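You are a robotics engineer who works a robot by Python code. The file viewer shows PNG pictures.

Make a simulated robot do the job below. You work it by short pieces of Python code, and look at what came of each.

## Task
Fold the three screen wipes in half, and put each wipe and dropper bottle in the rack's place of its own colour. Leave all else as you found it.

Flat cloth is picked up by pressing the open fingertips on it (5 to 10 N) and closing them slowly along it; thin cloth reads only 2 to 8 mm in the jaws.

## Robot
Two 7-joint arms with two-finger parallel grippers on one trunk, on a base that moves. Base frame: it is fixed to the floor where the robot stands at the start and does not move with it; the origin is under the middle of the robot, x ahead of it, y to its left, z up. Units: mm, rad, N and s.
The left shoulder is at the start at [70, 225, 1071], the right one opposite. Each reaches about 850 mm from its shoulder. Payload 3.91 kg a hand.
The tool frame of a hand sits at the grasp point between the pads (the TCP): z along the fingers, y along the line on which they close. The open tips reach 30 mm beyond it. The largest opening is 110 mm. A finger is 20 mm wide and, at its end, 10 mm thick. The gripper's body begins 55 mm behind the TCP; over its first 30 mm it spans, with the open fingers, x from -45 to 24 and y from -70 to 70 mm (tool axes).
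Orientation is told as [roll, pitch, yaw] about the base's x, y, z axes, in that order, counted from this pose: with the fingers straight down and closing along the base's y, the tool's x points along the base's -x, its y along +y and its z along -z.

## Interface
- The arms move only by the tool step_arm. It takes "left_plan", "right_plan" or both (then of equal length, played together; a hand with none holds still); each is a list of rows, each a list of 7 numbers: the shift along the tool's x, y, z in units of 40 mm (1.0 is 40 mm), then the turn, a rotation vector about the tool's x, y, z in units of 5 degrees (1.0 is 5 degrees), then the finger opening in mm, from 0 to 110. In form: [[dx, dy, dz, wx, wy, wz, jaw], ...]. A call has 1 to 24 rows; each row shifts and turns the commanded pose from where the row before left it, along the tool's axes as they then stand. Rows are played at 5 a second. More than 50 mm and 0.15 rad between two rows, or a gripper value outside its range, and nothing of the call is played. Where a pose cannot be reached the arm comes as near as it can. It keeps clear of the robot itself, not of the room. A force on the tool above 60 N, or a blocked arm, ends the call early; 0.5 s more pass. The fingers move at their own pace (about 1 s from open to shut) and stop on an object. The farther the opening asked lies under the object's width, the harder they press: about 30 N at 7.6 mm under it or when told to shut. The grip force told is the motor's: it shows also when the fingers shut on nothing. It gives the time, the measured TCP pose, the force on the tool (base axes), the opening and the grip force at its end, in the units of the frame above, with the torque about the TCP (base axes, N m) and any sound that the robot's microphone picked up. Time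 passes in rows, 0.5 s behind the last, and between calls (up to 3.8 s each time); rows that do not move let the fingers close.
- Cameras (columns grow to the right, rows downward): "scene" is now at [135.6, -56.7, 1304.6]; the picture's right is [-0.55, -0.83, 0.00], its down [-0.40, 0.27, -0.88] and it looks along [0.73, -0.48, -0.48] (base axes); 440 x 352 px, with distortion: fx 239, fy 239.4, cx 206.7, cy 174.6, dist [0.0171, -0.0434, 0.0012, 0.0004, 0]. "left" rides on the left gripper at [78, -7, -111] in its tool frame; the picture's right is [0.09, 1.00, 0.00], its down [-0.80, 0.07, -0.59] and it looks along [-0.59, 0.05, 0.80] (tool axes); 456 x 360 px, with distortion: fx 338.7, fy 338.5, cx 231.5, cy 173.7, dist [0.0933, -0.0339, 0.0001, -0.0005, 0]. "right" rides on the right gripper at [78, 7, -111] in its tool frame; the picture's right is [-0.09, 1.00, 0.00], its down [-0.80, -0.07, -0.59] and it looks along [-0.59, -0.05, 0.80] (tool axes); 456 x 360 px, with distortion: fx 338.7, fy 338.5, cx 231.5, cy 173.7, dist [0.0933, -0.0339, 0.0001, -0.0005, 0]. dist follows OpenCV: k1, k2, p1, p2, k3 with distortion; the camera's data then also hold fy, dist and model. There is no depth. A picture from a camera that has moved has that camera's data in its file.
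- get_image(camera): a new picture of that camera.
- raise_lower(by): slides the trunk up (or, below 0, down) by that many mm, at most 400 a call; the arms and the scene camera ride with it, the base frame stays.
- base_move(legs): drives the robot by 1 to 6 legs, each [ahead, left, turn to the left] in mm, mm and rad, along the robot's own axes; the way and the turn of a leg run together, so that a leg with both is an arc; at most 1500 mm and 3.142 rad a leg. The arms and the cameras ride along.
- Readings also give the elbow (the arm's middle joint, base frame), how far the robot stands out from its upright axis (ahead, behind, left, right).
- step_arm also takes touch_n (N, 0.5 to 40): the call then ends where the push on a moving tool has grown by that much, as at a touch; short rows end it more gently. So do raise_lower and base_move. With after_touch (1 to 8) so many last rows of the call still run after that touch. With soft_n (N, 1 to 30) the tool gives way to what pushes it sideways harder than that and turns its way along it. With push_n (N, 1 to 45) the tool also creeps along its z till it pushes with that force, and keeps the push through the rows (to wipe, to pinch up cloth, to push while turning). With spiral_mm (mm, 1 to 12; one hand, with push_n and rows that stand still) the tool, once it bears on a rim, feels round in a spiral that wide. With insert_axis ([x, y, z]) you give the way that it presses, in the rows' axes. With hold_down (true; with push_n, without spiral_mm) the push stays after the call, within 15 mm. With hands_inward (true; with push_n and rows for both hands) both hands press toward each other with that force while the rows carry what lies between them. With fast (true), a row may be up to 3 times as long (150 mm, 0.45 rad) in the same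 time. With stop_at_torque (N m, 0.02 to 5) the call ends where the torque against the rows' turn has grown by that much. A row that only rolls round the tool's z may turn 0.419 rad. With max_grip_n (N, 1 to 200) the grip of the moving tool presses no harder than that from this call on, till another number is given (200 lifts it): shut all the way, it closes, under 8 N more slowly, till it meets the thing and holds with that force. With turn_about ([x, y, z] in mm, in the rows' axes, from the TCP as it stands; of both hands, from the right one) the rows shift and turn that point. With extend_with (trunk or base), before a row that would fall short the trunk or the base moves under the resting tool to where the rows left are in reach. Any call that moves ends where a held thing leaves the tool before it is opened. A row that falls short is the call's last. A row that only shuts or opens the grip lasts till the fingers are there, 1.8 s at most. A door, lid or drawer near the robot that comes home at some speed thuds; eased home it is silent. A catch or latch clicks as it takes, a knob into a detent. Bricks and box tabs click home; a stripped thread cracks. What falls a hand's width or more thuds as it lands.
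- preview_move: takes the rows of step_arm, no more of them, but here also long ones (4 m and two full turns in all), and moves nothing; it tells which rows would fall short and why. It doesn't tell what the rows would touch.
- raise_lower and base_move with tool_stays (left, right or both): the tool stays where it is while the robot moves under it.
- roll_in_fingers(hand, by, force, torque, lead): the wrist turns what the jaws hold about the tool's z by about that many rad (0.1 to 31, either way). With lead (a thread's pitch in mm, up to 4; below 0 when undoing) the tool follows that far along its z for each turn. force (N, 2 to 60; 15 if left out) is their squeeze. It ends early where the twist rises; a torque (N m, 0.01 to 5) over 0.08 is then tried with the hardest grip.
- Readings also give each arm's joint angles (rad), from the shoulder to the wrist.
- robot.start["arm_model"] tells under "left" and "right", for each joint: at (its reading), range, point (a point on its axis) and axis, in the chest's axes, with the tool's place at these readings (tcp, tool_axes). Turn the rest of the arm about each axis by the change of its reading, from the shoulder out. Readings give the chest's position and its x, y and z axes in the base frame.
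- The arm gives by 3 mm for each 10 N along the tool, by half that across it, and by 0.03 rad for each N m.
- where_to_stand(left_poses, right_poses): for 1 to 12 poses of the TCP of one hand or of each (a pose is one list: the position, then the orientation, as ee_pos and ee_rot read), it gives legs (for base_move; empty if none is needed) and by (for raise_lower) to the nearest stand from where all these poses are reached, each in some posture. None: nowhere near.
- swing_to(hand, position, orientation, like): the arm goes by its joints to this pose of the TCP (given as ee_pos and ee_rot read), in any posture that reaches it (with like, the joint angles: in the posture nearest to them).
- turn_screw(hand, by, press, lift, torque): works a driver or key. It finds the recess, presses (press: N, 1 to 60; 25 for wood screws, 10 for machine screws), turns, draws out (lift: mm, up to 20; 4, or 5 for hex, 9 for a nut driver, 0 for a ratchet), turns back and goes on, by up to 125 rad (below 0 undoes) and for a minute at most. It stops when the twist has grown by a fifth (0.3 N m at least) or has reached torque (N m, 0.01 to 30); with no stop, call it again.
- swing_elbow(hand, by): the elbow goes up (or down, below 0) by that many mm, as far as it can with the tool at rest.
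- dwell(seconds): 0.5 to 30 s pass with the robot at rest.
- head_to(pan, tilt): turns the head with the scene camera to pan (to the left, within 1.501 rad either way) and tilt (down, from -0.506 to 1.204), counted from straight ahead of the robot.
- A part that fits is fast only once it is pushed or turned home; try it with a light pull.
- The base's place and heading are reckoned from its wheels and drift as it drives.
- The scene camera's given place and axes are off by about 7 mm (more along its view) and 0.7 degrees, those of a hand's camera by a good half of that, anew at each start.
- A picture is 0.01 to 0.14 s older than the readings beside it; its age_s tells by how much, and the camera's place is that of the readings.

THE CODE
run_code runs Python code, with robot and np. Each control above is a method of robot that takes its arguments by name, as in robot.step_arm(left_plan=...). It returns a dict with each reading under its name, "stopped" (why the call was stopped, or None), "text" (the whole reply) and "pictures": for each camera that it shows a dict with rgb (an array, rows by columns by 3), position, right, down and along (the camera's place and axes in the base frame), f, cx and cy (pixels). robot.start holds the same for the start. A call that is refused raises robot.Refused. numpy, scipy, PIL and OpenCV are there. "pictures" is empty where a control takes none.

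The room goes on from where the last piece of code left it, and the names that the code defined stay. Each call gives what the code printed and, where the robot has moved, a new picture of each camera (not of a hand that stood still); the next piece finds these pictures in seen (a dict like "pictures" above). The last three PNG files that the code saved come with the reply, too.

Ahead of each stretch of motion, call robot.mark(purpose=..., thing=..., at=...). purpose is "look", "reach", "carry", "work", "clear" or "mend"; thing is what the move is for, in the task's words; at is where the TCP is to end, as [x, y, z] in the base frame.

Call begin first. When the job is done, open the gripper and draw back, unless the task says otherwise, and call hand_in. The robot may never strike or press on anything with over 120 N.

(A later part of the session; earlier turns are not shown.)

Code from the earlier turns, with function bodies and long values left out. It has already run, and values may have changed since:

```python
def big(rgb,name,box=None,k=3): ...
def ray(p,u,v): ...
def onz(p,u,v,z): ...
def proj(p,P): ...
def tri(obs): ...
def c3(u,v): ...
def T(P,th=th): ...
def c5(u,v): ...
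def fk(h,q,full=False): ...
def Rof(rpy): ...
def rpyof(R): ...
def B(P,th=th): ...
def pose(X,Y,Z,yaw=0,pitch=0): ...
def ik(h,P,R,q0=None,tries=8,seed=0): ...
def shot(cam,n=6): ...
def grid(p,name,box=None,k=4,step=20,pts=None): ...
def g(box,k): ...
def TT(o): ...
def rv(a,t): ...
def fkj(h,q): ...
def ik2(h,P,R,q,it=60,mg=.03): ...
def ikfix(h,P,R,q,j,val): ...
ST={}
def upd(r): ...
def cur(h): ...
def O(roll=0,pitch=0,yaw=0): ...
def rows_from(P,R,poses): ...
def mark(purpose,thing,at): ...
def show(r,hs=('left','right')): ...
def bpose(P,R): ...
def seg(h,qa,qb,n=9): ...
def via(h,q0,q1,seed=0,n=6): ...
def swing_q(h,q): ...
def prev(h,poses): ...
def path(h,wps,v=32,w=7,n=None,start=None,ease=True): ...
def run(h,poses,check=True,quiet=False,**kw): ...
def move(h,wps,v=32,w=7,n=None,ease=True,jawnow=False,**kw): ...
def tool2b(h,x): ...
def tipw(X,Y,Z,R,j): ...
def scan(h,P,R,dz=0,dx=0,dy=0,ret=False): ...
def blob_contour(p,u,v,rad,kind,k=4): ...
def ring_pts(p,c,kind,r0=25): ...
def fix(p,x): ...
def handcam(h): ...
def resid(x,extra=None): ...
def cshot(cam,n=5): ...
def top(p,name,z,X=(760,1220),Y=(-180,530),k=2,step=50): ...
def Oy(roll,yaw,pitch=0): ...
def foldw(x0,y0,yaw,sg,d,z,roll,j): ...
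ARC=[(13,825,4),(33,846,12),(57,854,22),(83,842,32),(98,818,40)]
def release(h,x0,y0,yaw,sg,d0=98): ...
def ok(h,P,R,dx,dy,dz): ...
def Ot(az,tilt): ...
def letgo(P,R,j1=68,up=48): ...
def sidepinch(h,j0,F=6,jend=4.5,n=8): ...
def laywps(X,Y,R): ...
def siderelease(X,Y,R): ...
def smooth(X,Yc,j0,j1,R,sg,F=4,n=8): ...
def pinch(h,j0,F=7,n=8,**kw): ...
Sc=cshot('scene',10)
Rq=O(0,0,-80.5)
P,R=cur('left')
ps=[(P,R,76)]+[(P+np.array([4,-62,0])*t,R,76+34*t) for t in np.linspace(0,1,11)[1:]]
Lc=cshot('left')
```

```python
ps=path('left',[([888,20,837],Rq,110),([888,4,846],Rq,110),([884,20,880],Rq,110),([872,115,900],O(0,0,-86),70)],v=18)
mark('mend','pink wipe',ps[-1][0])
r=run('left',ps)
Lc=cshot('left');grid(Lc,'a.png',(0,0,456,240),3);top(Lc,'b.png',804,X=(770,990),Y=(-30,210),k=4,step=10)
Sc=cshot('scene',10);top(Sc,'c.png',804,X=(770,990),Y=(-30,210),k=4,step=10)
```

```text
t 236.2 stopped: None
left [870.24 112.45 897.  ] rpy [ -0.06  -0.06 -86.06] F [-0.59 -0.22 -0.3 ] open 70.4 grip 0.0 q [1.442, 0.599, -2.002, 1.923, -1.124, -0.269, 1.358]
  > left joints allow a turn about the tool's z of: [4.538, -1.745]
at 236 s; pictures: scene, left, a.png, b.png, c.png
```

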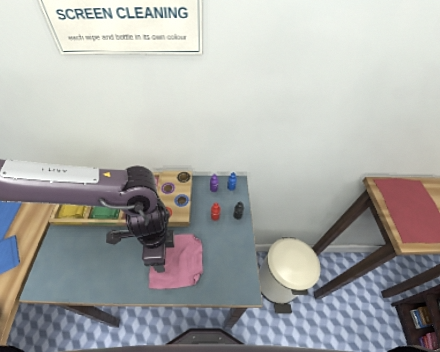

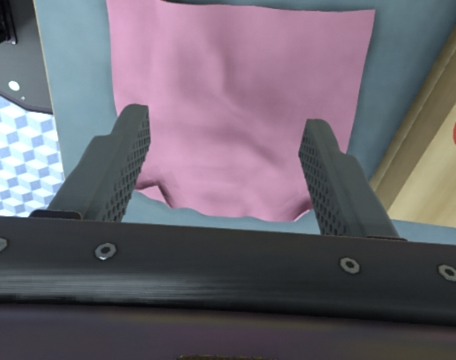

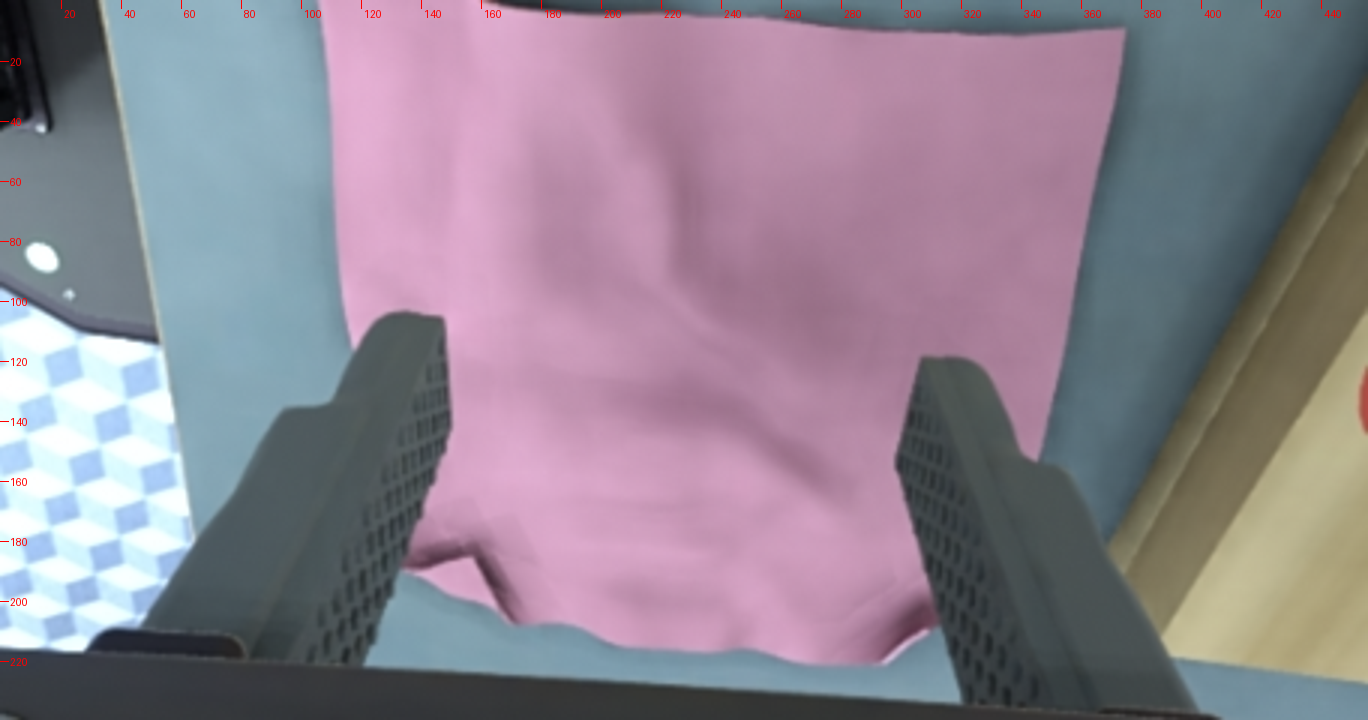

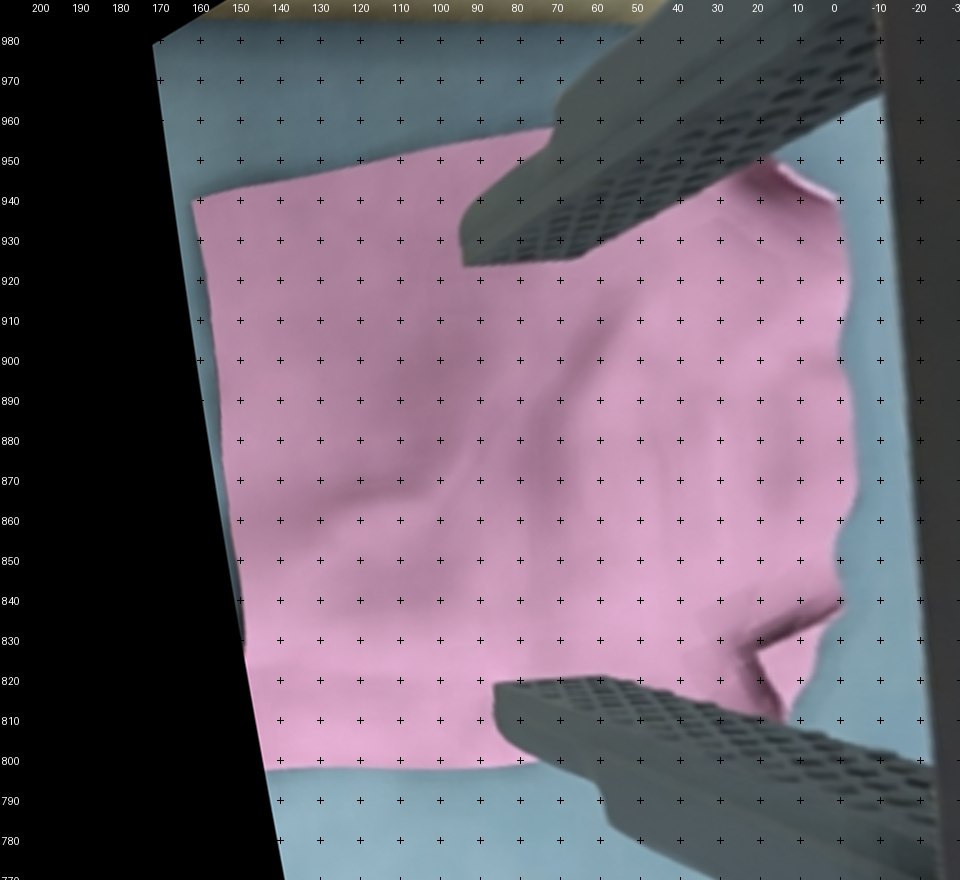

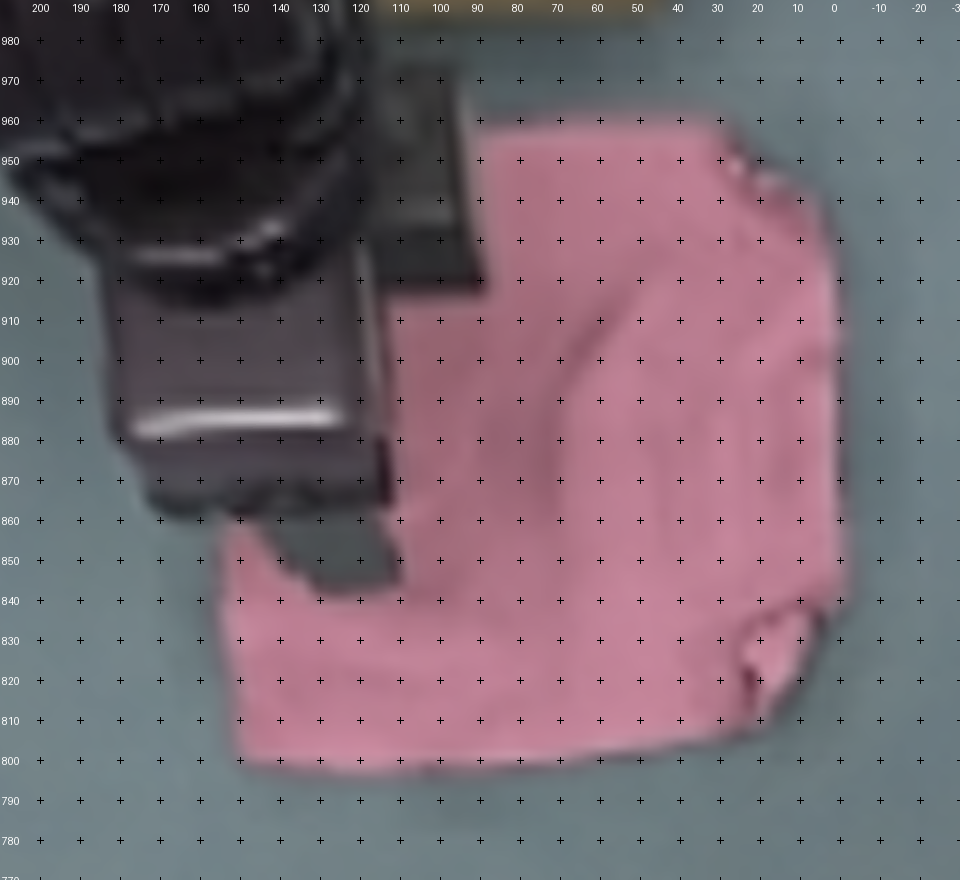

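```python
Rq=O(0,0,-86)
mark('mend','pink wipe',[860,137,832])
r=move('left',[([860,137,850],Rq,80)],v=20,quiet=True,jawnow=True)
r=move('left',[([860,137,826],Rq,80)],v=6,touch_n=3,ease=False)
r=robot.step_arm(left_plan=[[0,0,0,0,0,0,float(j)] for j in (80,84,88,92,96,96)],push_n=4);ST['left_jaw']=96;show(r,['left'])
Rq2=O(0,0,-89)
mark('mend','pink wipe',[888,8,832])
ps=path('left',[([862,130,848],Rq,96),([884,70,848],Rq2,110),([888,48,837],Rq2,110)],v=18)
r=run('left',ps)
Lc=cshot('left');grid(Lc,'a.png',(0,0,456,240),3);top(Lc,'b.png',804,X=(770,990),Y=(-30,210),k=4,step=10)
```

```text
t 239.4 stopped: stopped in row 4 (left hand): the force on the tool changed by as much as was asked; the commanded pose now lies on the row's line, as far along as the tool got
left [861.75 136.36 832.6 ] rpy [ -0.34   0.17 -86.  ] F [-0.3   0.53  0.5 ] open 80.5 grip 0.0 q [1.318, 0.607, -2.087, 1.798, -0.96, -0.34, 1.21]
  > left joints allow a turn about the tool's z of: [4.363, -1.92]
  > stopped in row 4 (left hand): the force on the tool changed by as much as was asked; the commanded pose now lies on the row's line, as far along as the tool got
t 240.9 stopped: None
left [861.88 134.14 832.  ] rpy [ -0.11   0.17 -86.  ] F [-0.04  1.    4.5 ] open 94.9 grip 0.0 q [1.316, 0.602, -2.086, 1.794, -0.962, -0.344, 1.213]
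  > left joints allow a turn about the tool's z of: [4.363, -1.92]
t 243.1 stopped: None
left [888.72  48.85 835.5 ] rpy [  0.06   0.17 -88.98] F [-0.3  -0.11  0.3 ] open 108.4 grip 0.0 q [1.302, 0.33, -2.011, 1.609, -1.049, -0.278, 1.286]
  > left joints allow a turn about the tool's z of: [4.538, -1.92]
at 243 s; pictures: scene, left, a.png, b.png
```

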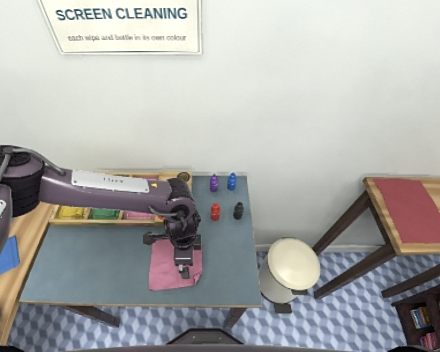

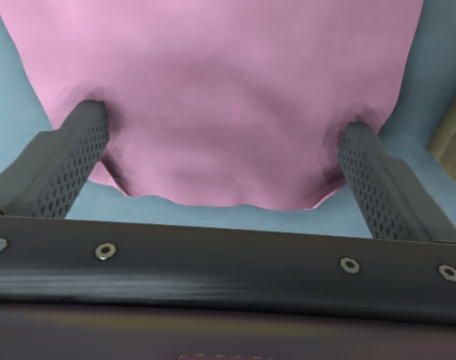

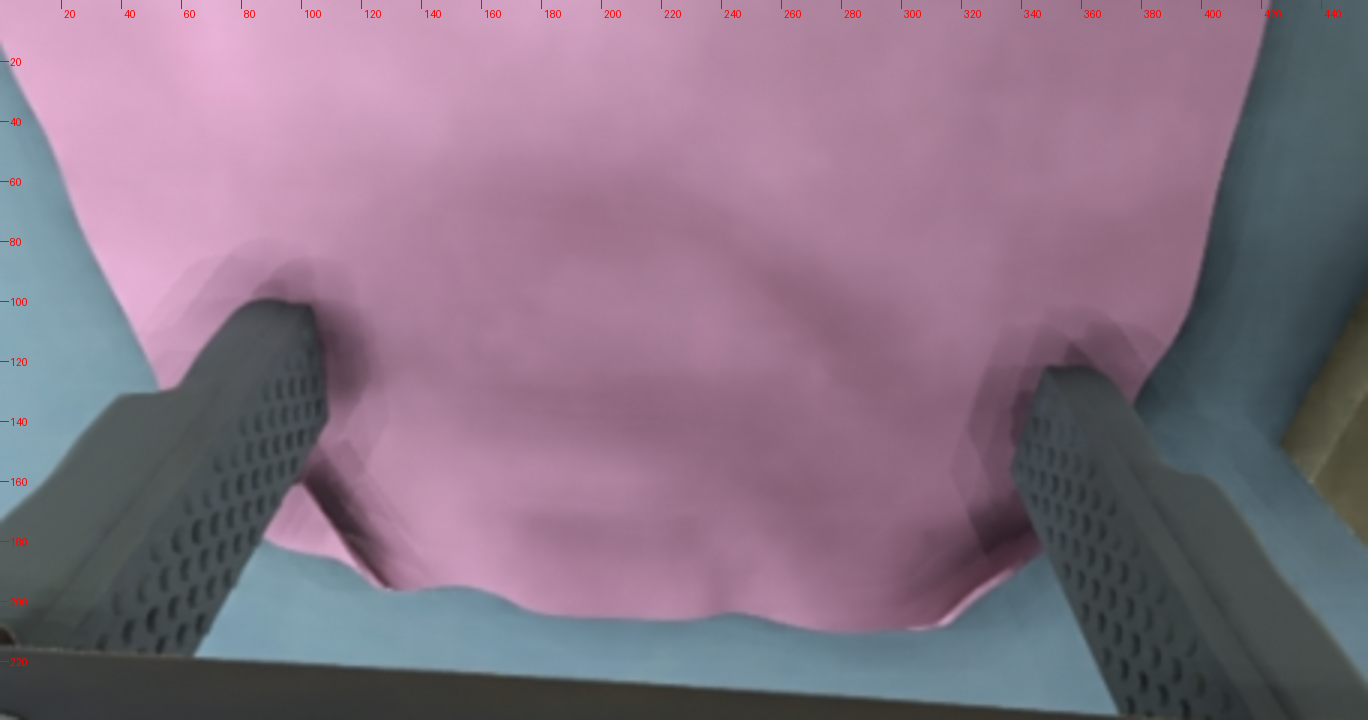

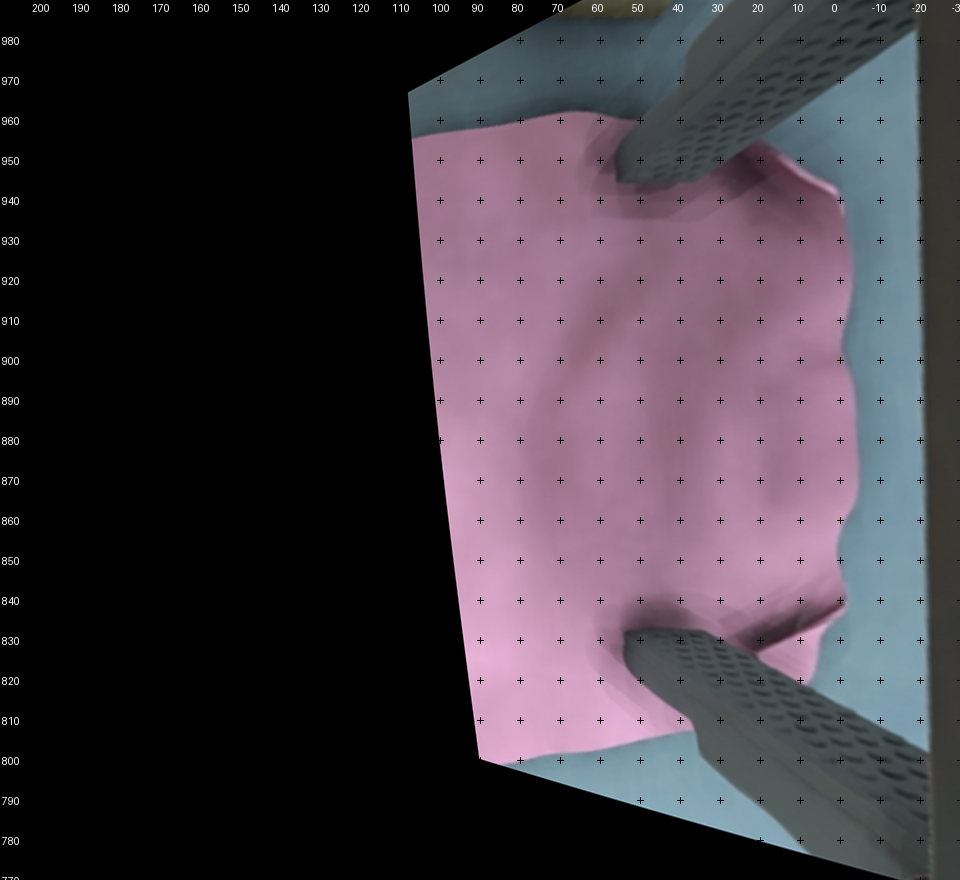

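```python
mark('mend','pink wipe',[888,7,831])
r=move('left',[([888,7,834.5],Rq2,110)],v=9,quiet=True)
r=robot.step_arm(left_plan=[[0,0,0,0,0,0,110.]]*3,push_n=9);show(r,['left'])
mark('mend','pink wipe',[878,60,900])
r=move('left',[([888,7,848],Rq2,110),([882,30,885],O(0,0,-55),110),([878,60,905],O(0,0,-12),110)],v=22,w=9)
Lc=cshot('left');grid(Lc,'a.png',(0,0,456,240),3);top(Lc,'b.png',803,X=(770,990),Y=(-30,210),k=4,step=10)
Sc=cshot('scene',10);top(Sc,'c.png',803,X=(770,990),Y=(-30,210),k=4,step=10)
```

```text
t 245.8 stopped: None
left [886.86   7.89 831.7 ] rpy [  0.    -0.29 -88.87] F [-1.73  1.17 13.2 ] open 108.4 grip 0.0 q [1.264, 0.213, -1.981, 1.511, -1.07, -0.272, 1.311]
  > left joints allow a turn about the tool's z of: [4.712, -1.92]
t 248.8 stopped: None
left [879.7  59.3 900.4] rpy [  0.17   0.   -11.97] F [ 0.51  0.16 -0.3 ] open 108.4 grip 0.1 q [1.271, 0.464, -1.768, 1.792, -1.302, -0.337, 2.674]
  > left joints allow a turn about the tool's z of: [5.934, -0.349]
at 249 s; pictures: scene, left, a.png, b.png, c.png
```

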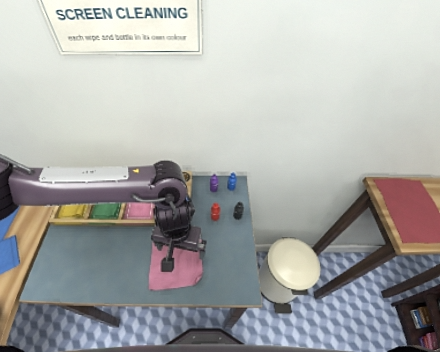

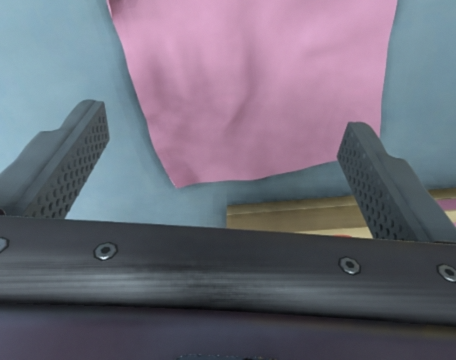

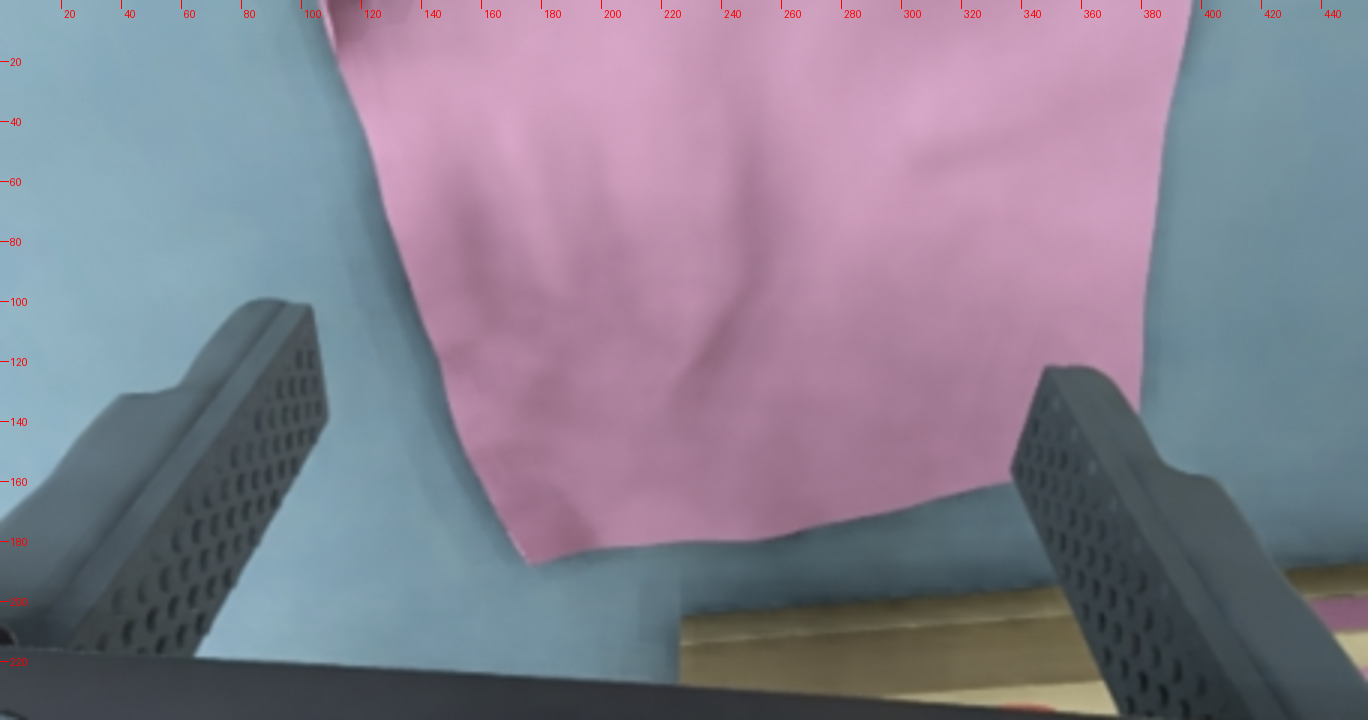

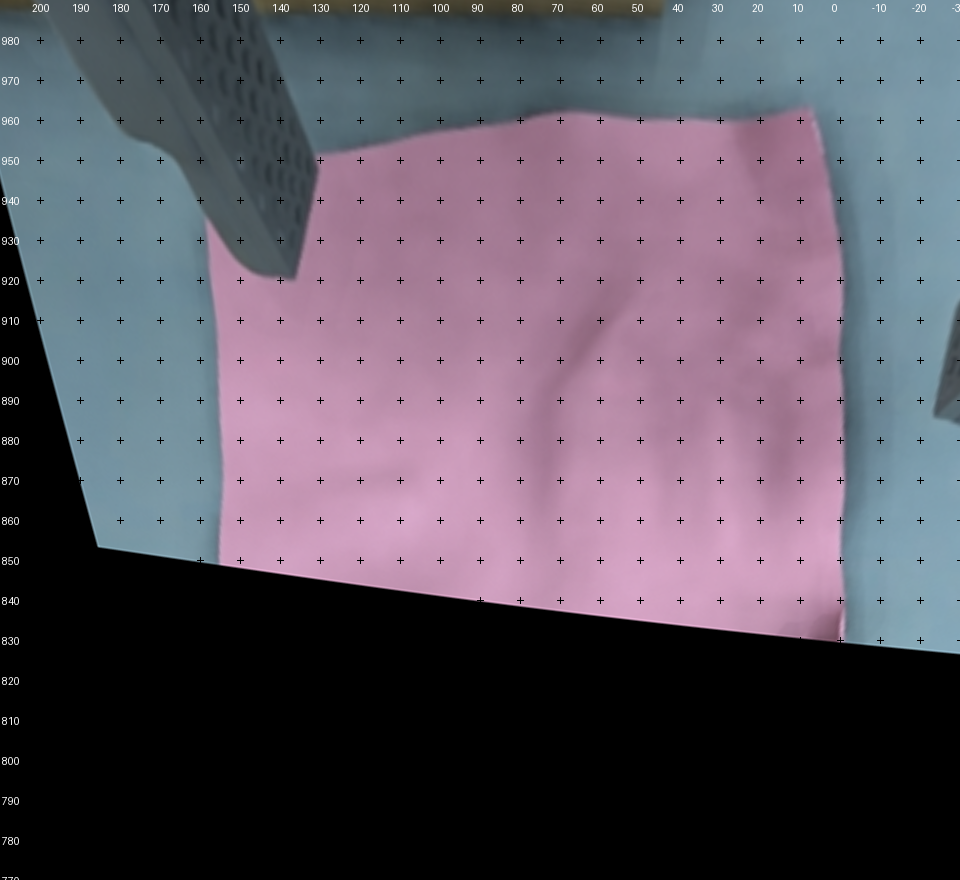

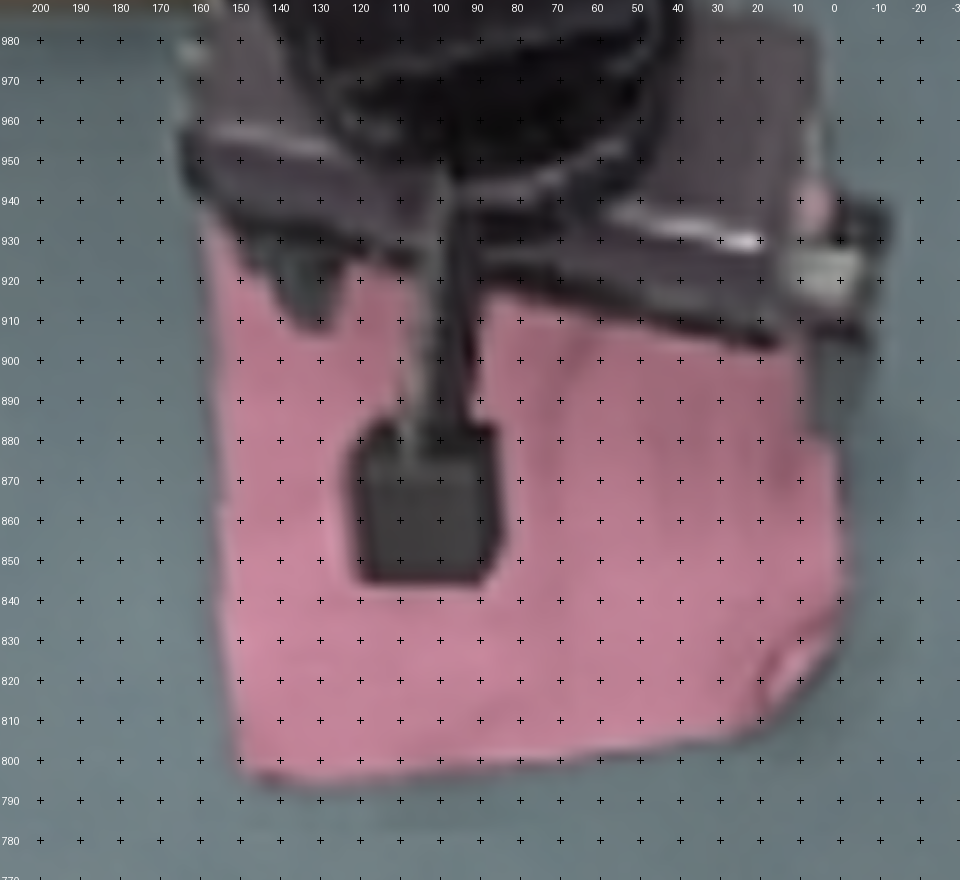

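```python
Rc=O(0,0,-25)
mark('mend','pink wipe',[817,3,831])
ps=path('left',[([850,45,865],Rc,0),([838,34,838],Rc,0)],v=14);ps=[(p,r_,0) for p,r_,_ in ps]
ps+=path('left',[([830,22,834.5],Rc,0),([817,2,834.5],Rc,0)],v=8,start=ps[-1])
r=run('left',ps,quiet=True)
r=robot.step_arm(left_plan=[[0,0,0,0,0,0,0.]]*3,push_n=9);show(r,['left'])
pyaw=2.5
mark('reach','pink wipe',[882,20,848])
r=move('left',[([817,1,846],Rc,0),([850,10,862],O(0,0,-10),30),([882,20.5,850],O(0,0,pyaw),30)],v=16,w=6)
Lc=cshot('left');top(Lc,'b.png',803,X=(770,990),Y=(-30,210),k=4,step=10)
Sc=cshot('scene',10);top(Sc,'c.png',803,X=(770,990),Y=(-30,210),k=4,step=10)
```

```text
t 253.0 stopped: None
left [815.73   2.61 831.8 ] rpy [ -0.23  -0.23 -25.38] F [0.58 2.14 9.7 ] open 0.3 grip 22.4 q [1.121, 0.265, -1.883, 1.688, -1.178, -0.482, 2.524]
  > left joints allow a turn about the tool's z of: [5.934, -0.698]
t 255.2 stopped: None
left [882.39  19.72 846.5 ] rpy [0.17 0.23 2.81] F [ 0.11 -0.3  -0.4 ] open 30.3 grip 0.0 q [1.119, 0.316, -1.738, 1.562, -1.251, -0.426, 2.833]
  > left joints allow a turn about the tool's z of: [6.283, -0.349]
at 255 s; pictures: scene, left, b.png, c.png
```

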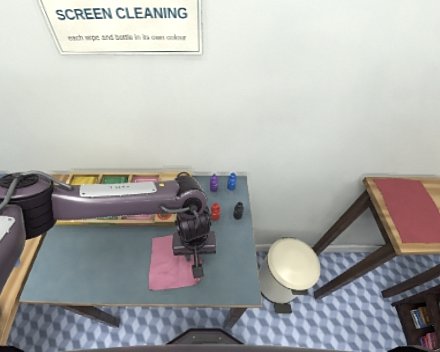

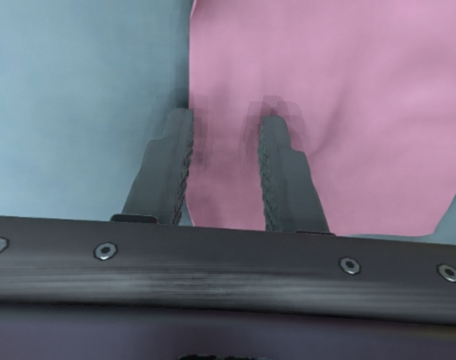

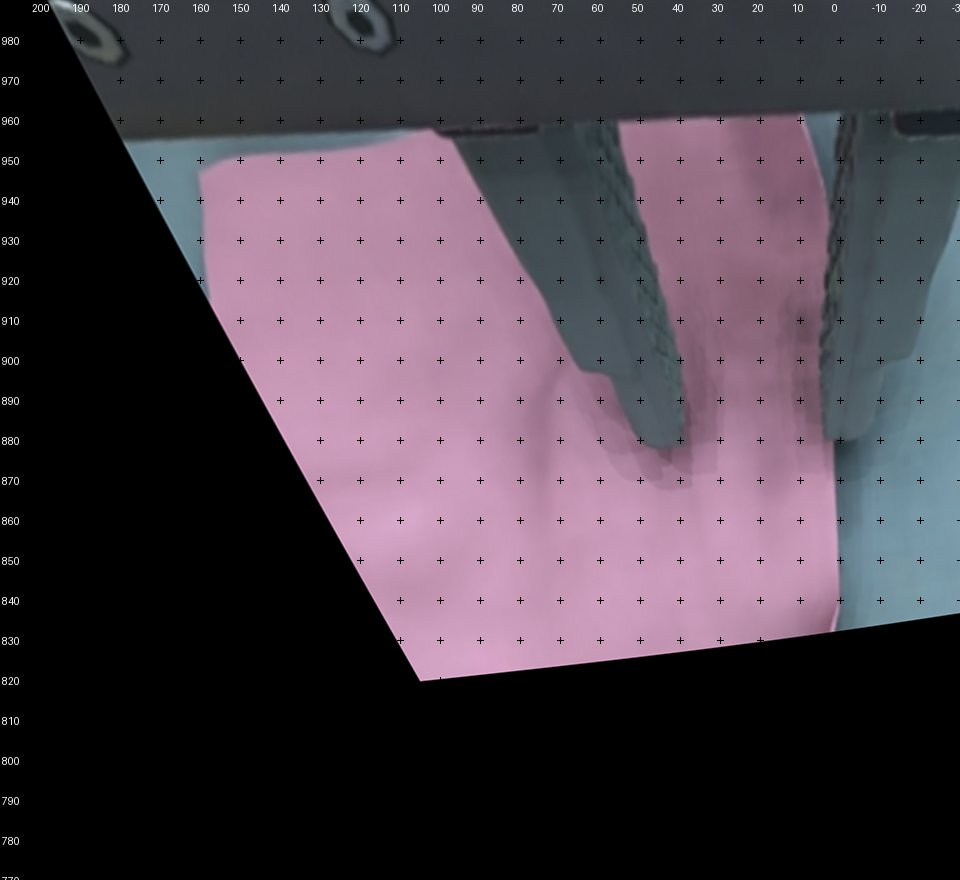

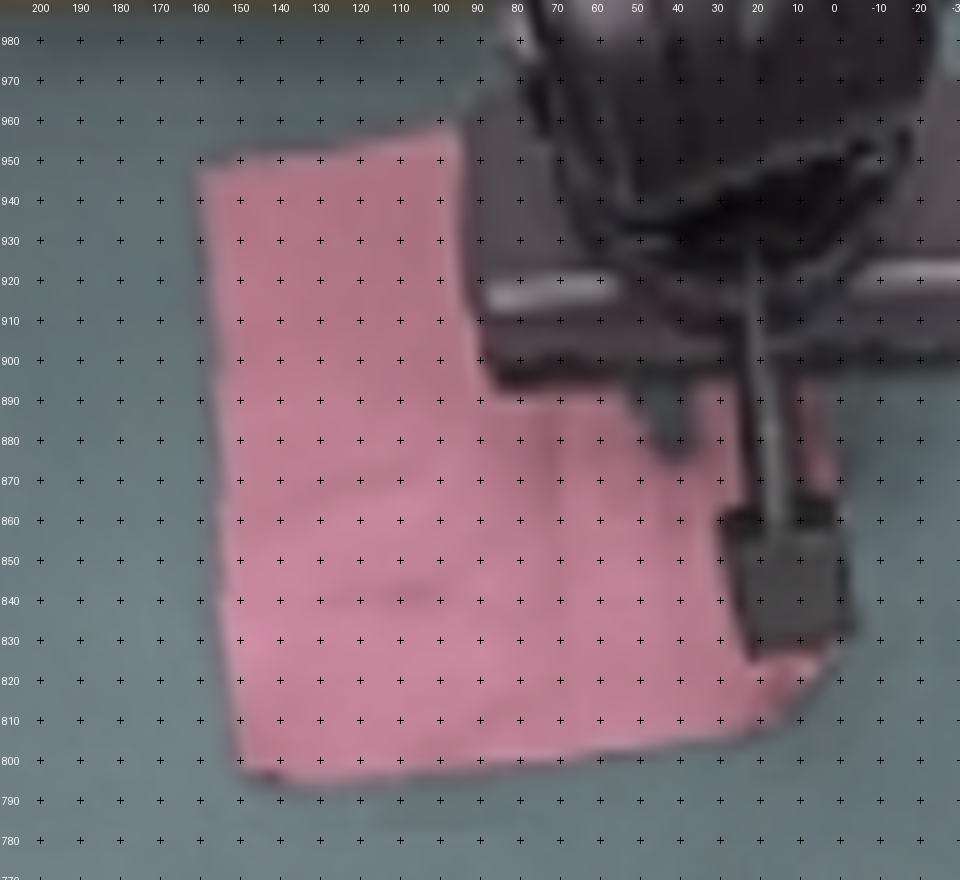

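```python
pyaw=4.0;Rw=O(0,0,pyaw)
mark('reach','pink wipe',[883,22,831])
r=move('left',[([883,22,841],Rw,30),([883,22,826],Rw,30)],v=6,touch_n=4,ease=False)
mark('work','pink wipe',[883,22,831])
r=pinch('left',30)
if r['left_opening']>1:
    x0,y0=cur('left')[0][:2]
    wps=[foldw(x0,y0,pyaw,1,d,z,ro,0) for d,z,ro in ARC[:3]]
    mark('work','pink wipe',wps[-1][0])
    r=move('left',wps,v=11,w=4.5)
Lc=cshot('left');top(Lc,'a.png',802,X=(770,990),Y=(-30,210),k=4,step=10)
Sc=cshot('scene',10);top(Sc,'c.png',802,X=(770,990),Y=(-30,210),k=4,step=10)
```

```text
t 256.6 stopped: stopped in row 4 (left hand): the force on the tool changed by as much as was asked; the commanded pose now lies on the row's line, as far along as the tool got
left [882.41  22.7  831.5 ] rpy [-0.29  0.29  3.61] F [-0.85  0.73  0.9 ] open 30.3 grip 0.1 q [1.103, 0.319, -1.763, 1.531, -1.199, -0.426, 2.806]
  > left joints allow a turn about the tool's z of: [6.283, -0.349]
  > stopped in row 4 (left hand): the force on the tool changed by as much as was asked; the commanded pose now lies on the row's line, as far along as the tool got
t 264.4 stopped: None
left [883.94  20.98 830.6 ] rpy [-0.11  0.23  3.78] F [-1.01 -2.24  6.6 ] open 2.5 grip 14.6 q [1.098, 0.314, -1.758, 1.522, -1.201, -0.428, 2.808]
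  > left joints allow a turn about the tool's z of: [6.283, -0.349]
t 267.1 stopped: None
left [877.02  90.64 878.9 ] rpy [-21.94  -0.17   3.95] F [ 0.67  0.29 -0.8 ] open 2.0 grip 13.6 q [1.045, 0.874, -1.655, 1.901, -0.857, -0.25, 2.468]
  > left joints allow a turn about the tool's z of: [5.76, -0.524]
at 268 s; pictures: scene, left, a.png, c.png
```

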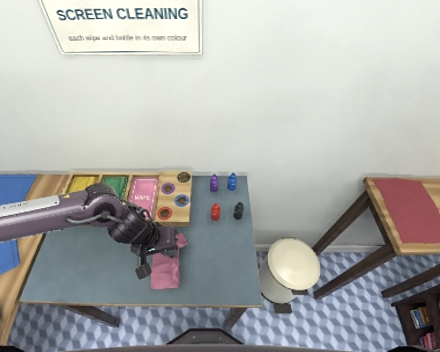

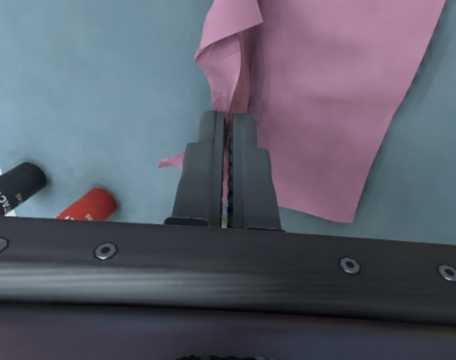

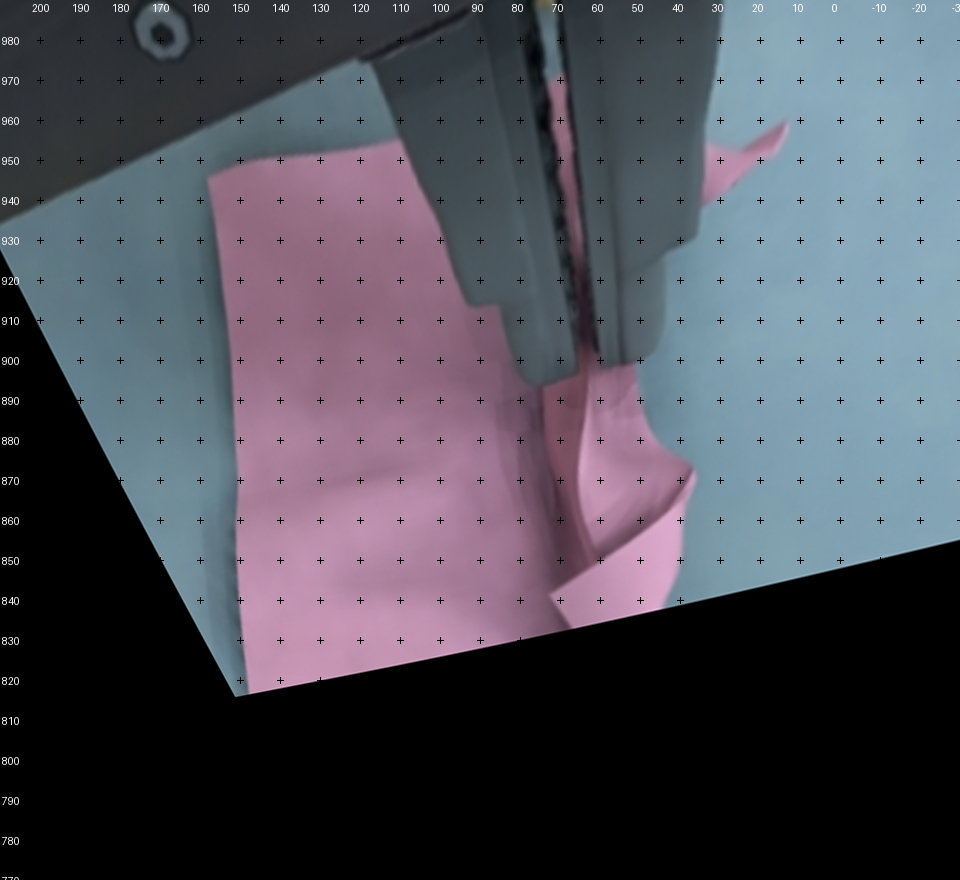

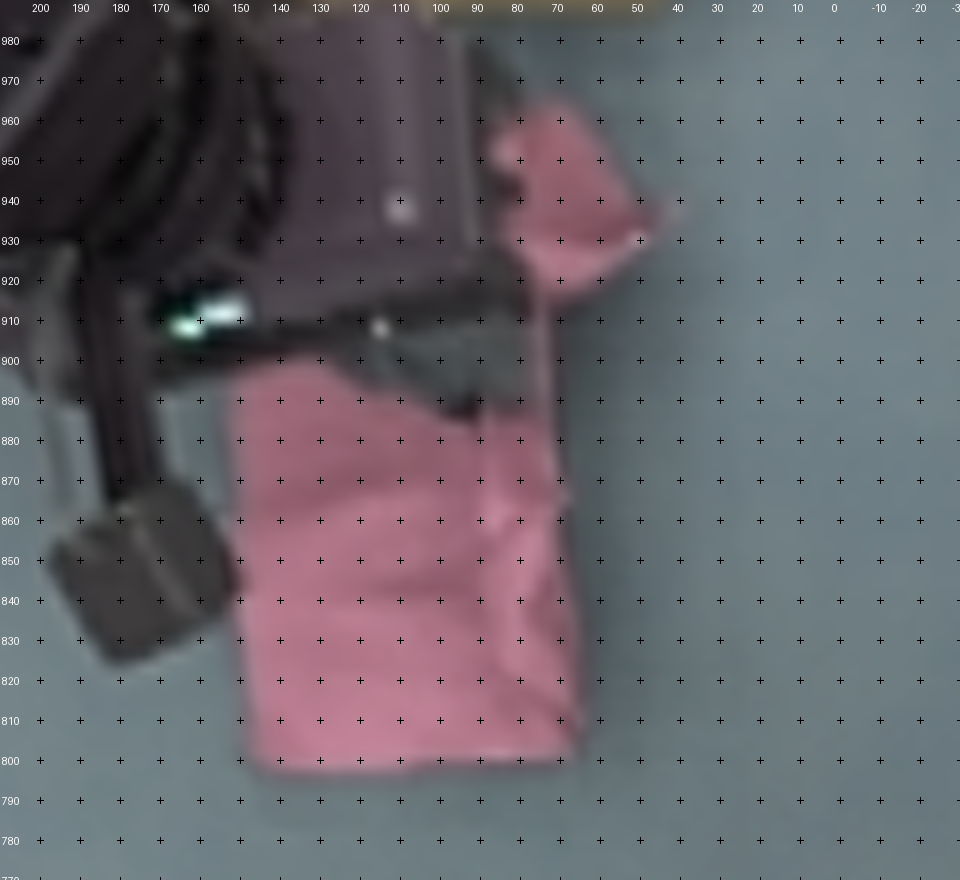

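```python
x1=x0-3
wps=[foldw(x1,y0,pyaw,1,82,843,32,0),foldw(x1,y0,pyaw,1,96,819,40,0)]
mark('work','pink wipe',wps[-1][0])
r=move('left',wps,v=10,w=4.5)
Lc=cshot('left');grid(Lc,'a.png',(0,0,456,240),3)
Sc=cshot('scene',10);top(Sc,'c.png',805,X=(770,990),Y=(-30,210),k=4,step=10)
```

```text
t 270.5 stopped: None
left [875.75 135.63 843.1 ] rpy [-39.94  -0.06   3.95] F [-1.25 -0.37 -0.1 ] open 2.1 grip 15.0 q [0.894, 1.051, -1.688, 1.761, -0.499, 0.136, 2.15]
  > left joints allow a turn about the tool's z of: [5.411, -0.873]
at 271 s; pictures: scene, left, a.png, c.png
```

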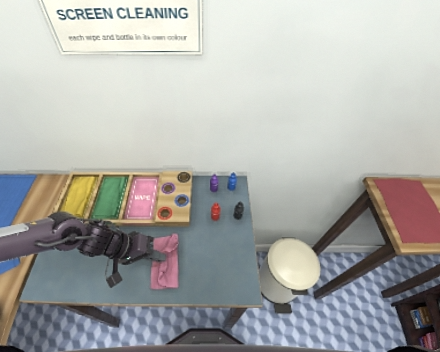

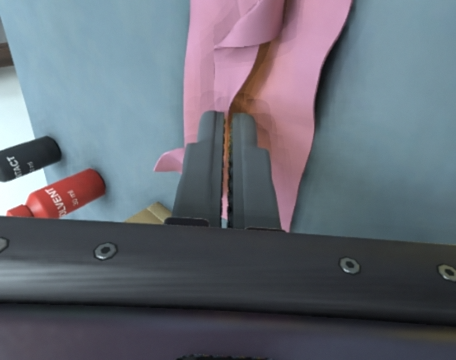

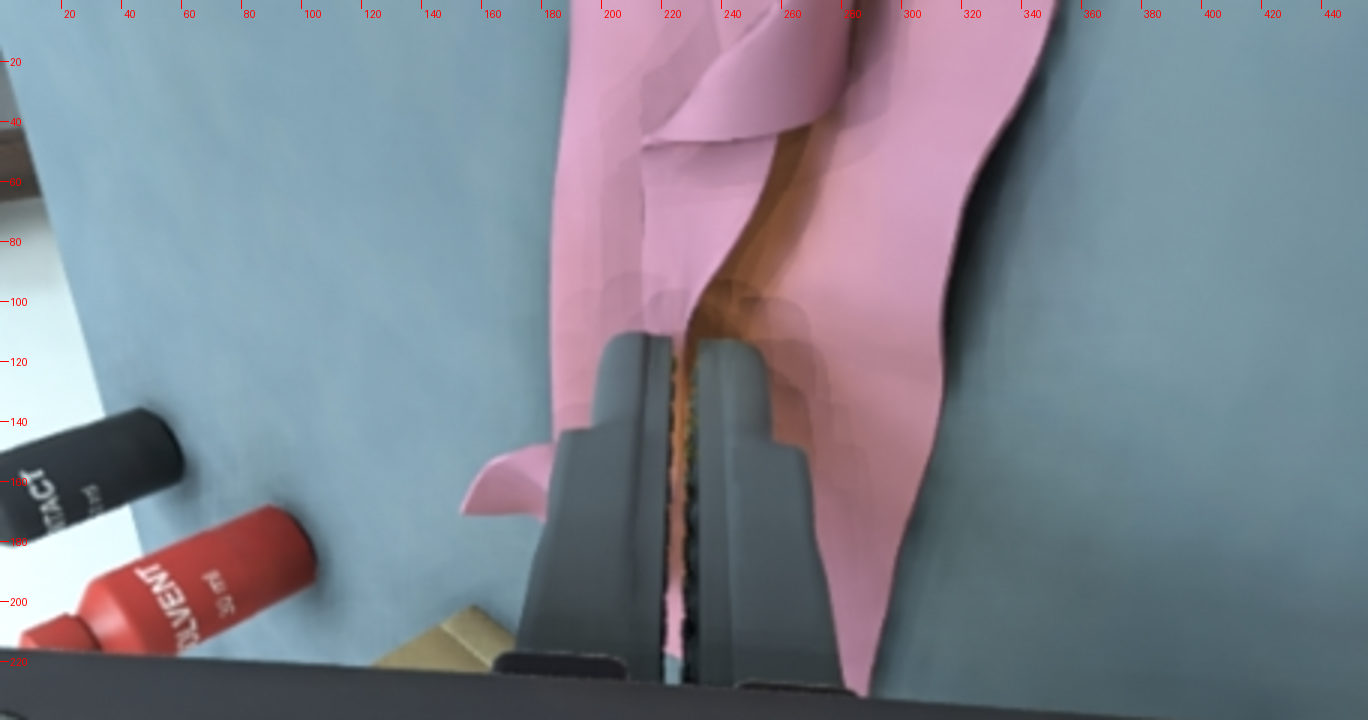

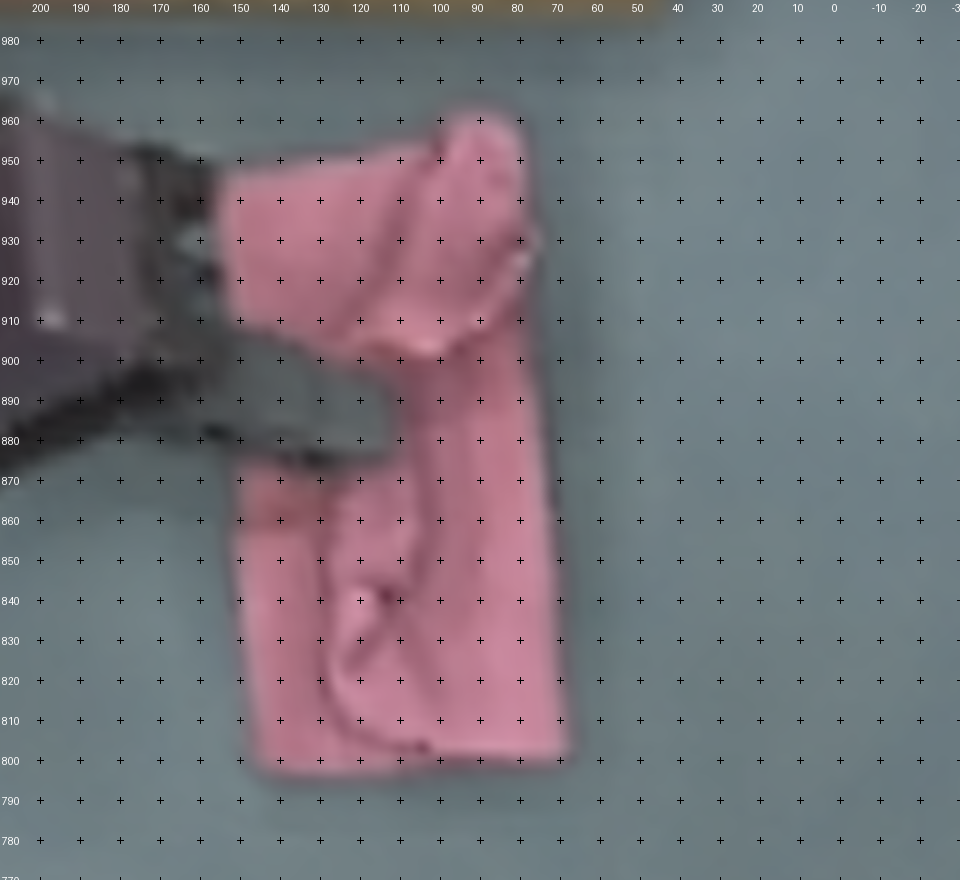

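```python
ps=[foldw(x1,y0,pyaw,1,96,819,40,10),foldw(x1,y0,pyaw,1,96,820,40,18),foldw(x1,y0,pyaw,1,97,821,40,24)]
ps+=path('left',[foldw(x1+14,y0,pyaw,1,125,822,38,24),foldw(x1+24,y0,pyaw,1,150,845,28,24)],v=10,w=4,start=ps[-1])
mark('clear','pink wipe',ps[-1][0])
r=run('left',ps)
Lc=cshot('left');grid(Lc,'a.png',(0,0,456,240),3);top(Lc,'b.png',805,X=(770,990),Y=(-30,210),k=4,step=10)
Sc=cshot('scene',10);top(Sc,'c.png',805,X=(770,990),Y=(-30,210),k=4,step=10)
```

```text
t 273.7 stopped: None
left [891.24 185.36 871.2 ] rpy [-28.19  -0.17   4.41] F [-0.15  0.65  0.6 ] open 24.6 grip 0.0 q [1.012, 1.126, -1.653, 1.833, -0.731, 0.016, 2.208]
  > left joints allow a turn about the tool's z of: [5.411, -0.873]
at 274 s; pictures: scene, left, a.png, b.png, c.png
```

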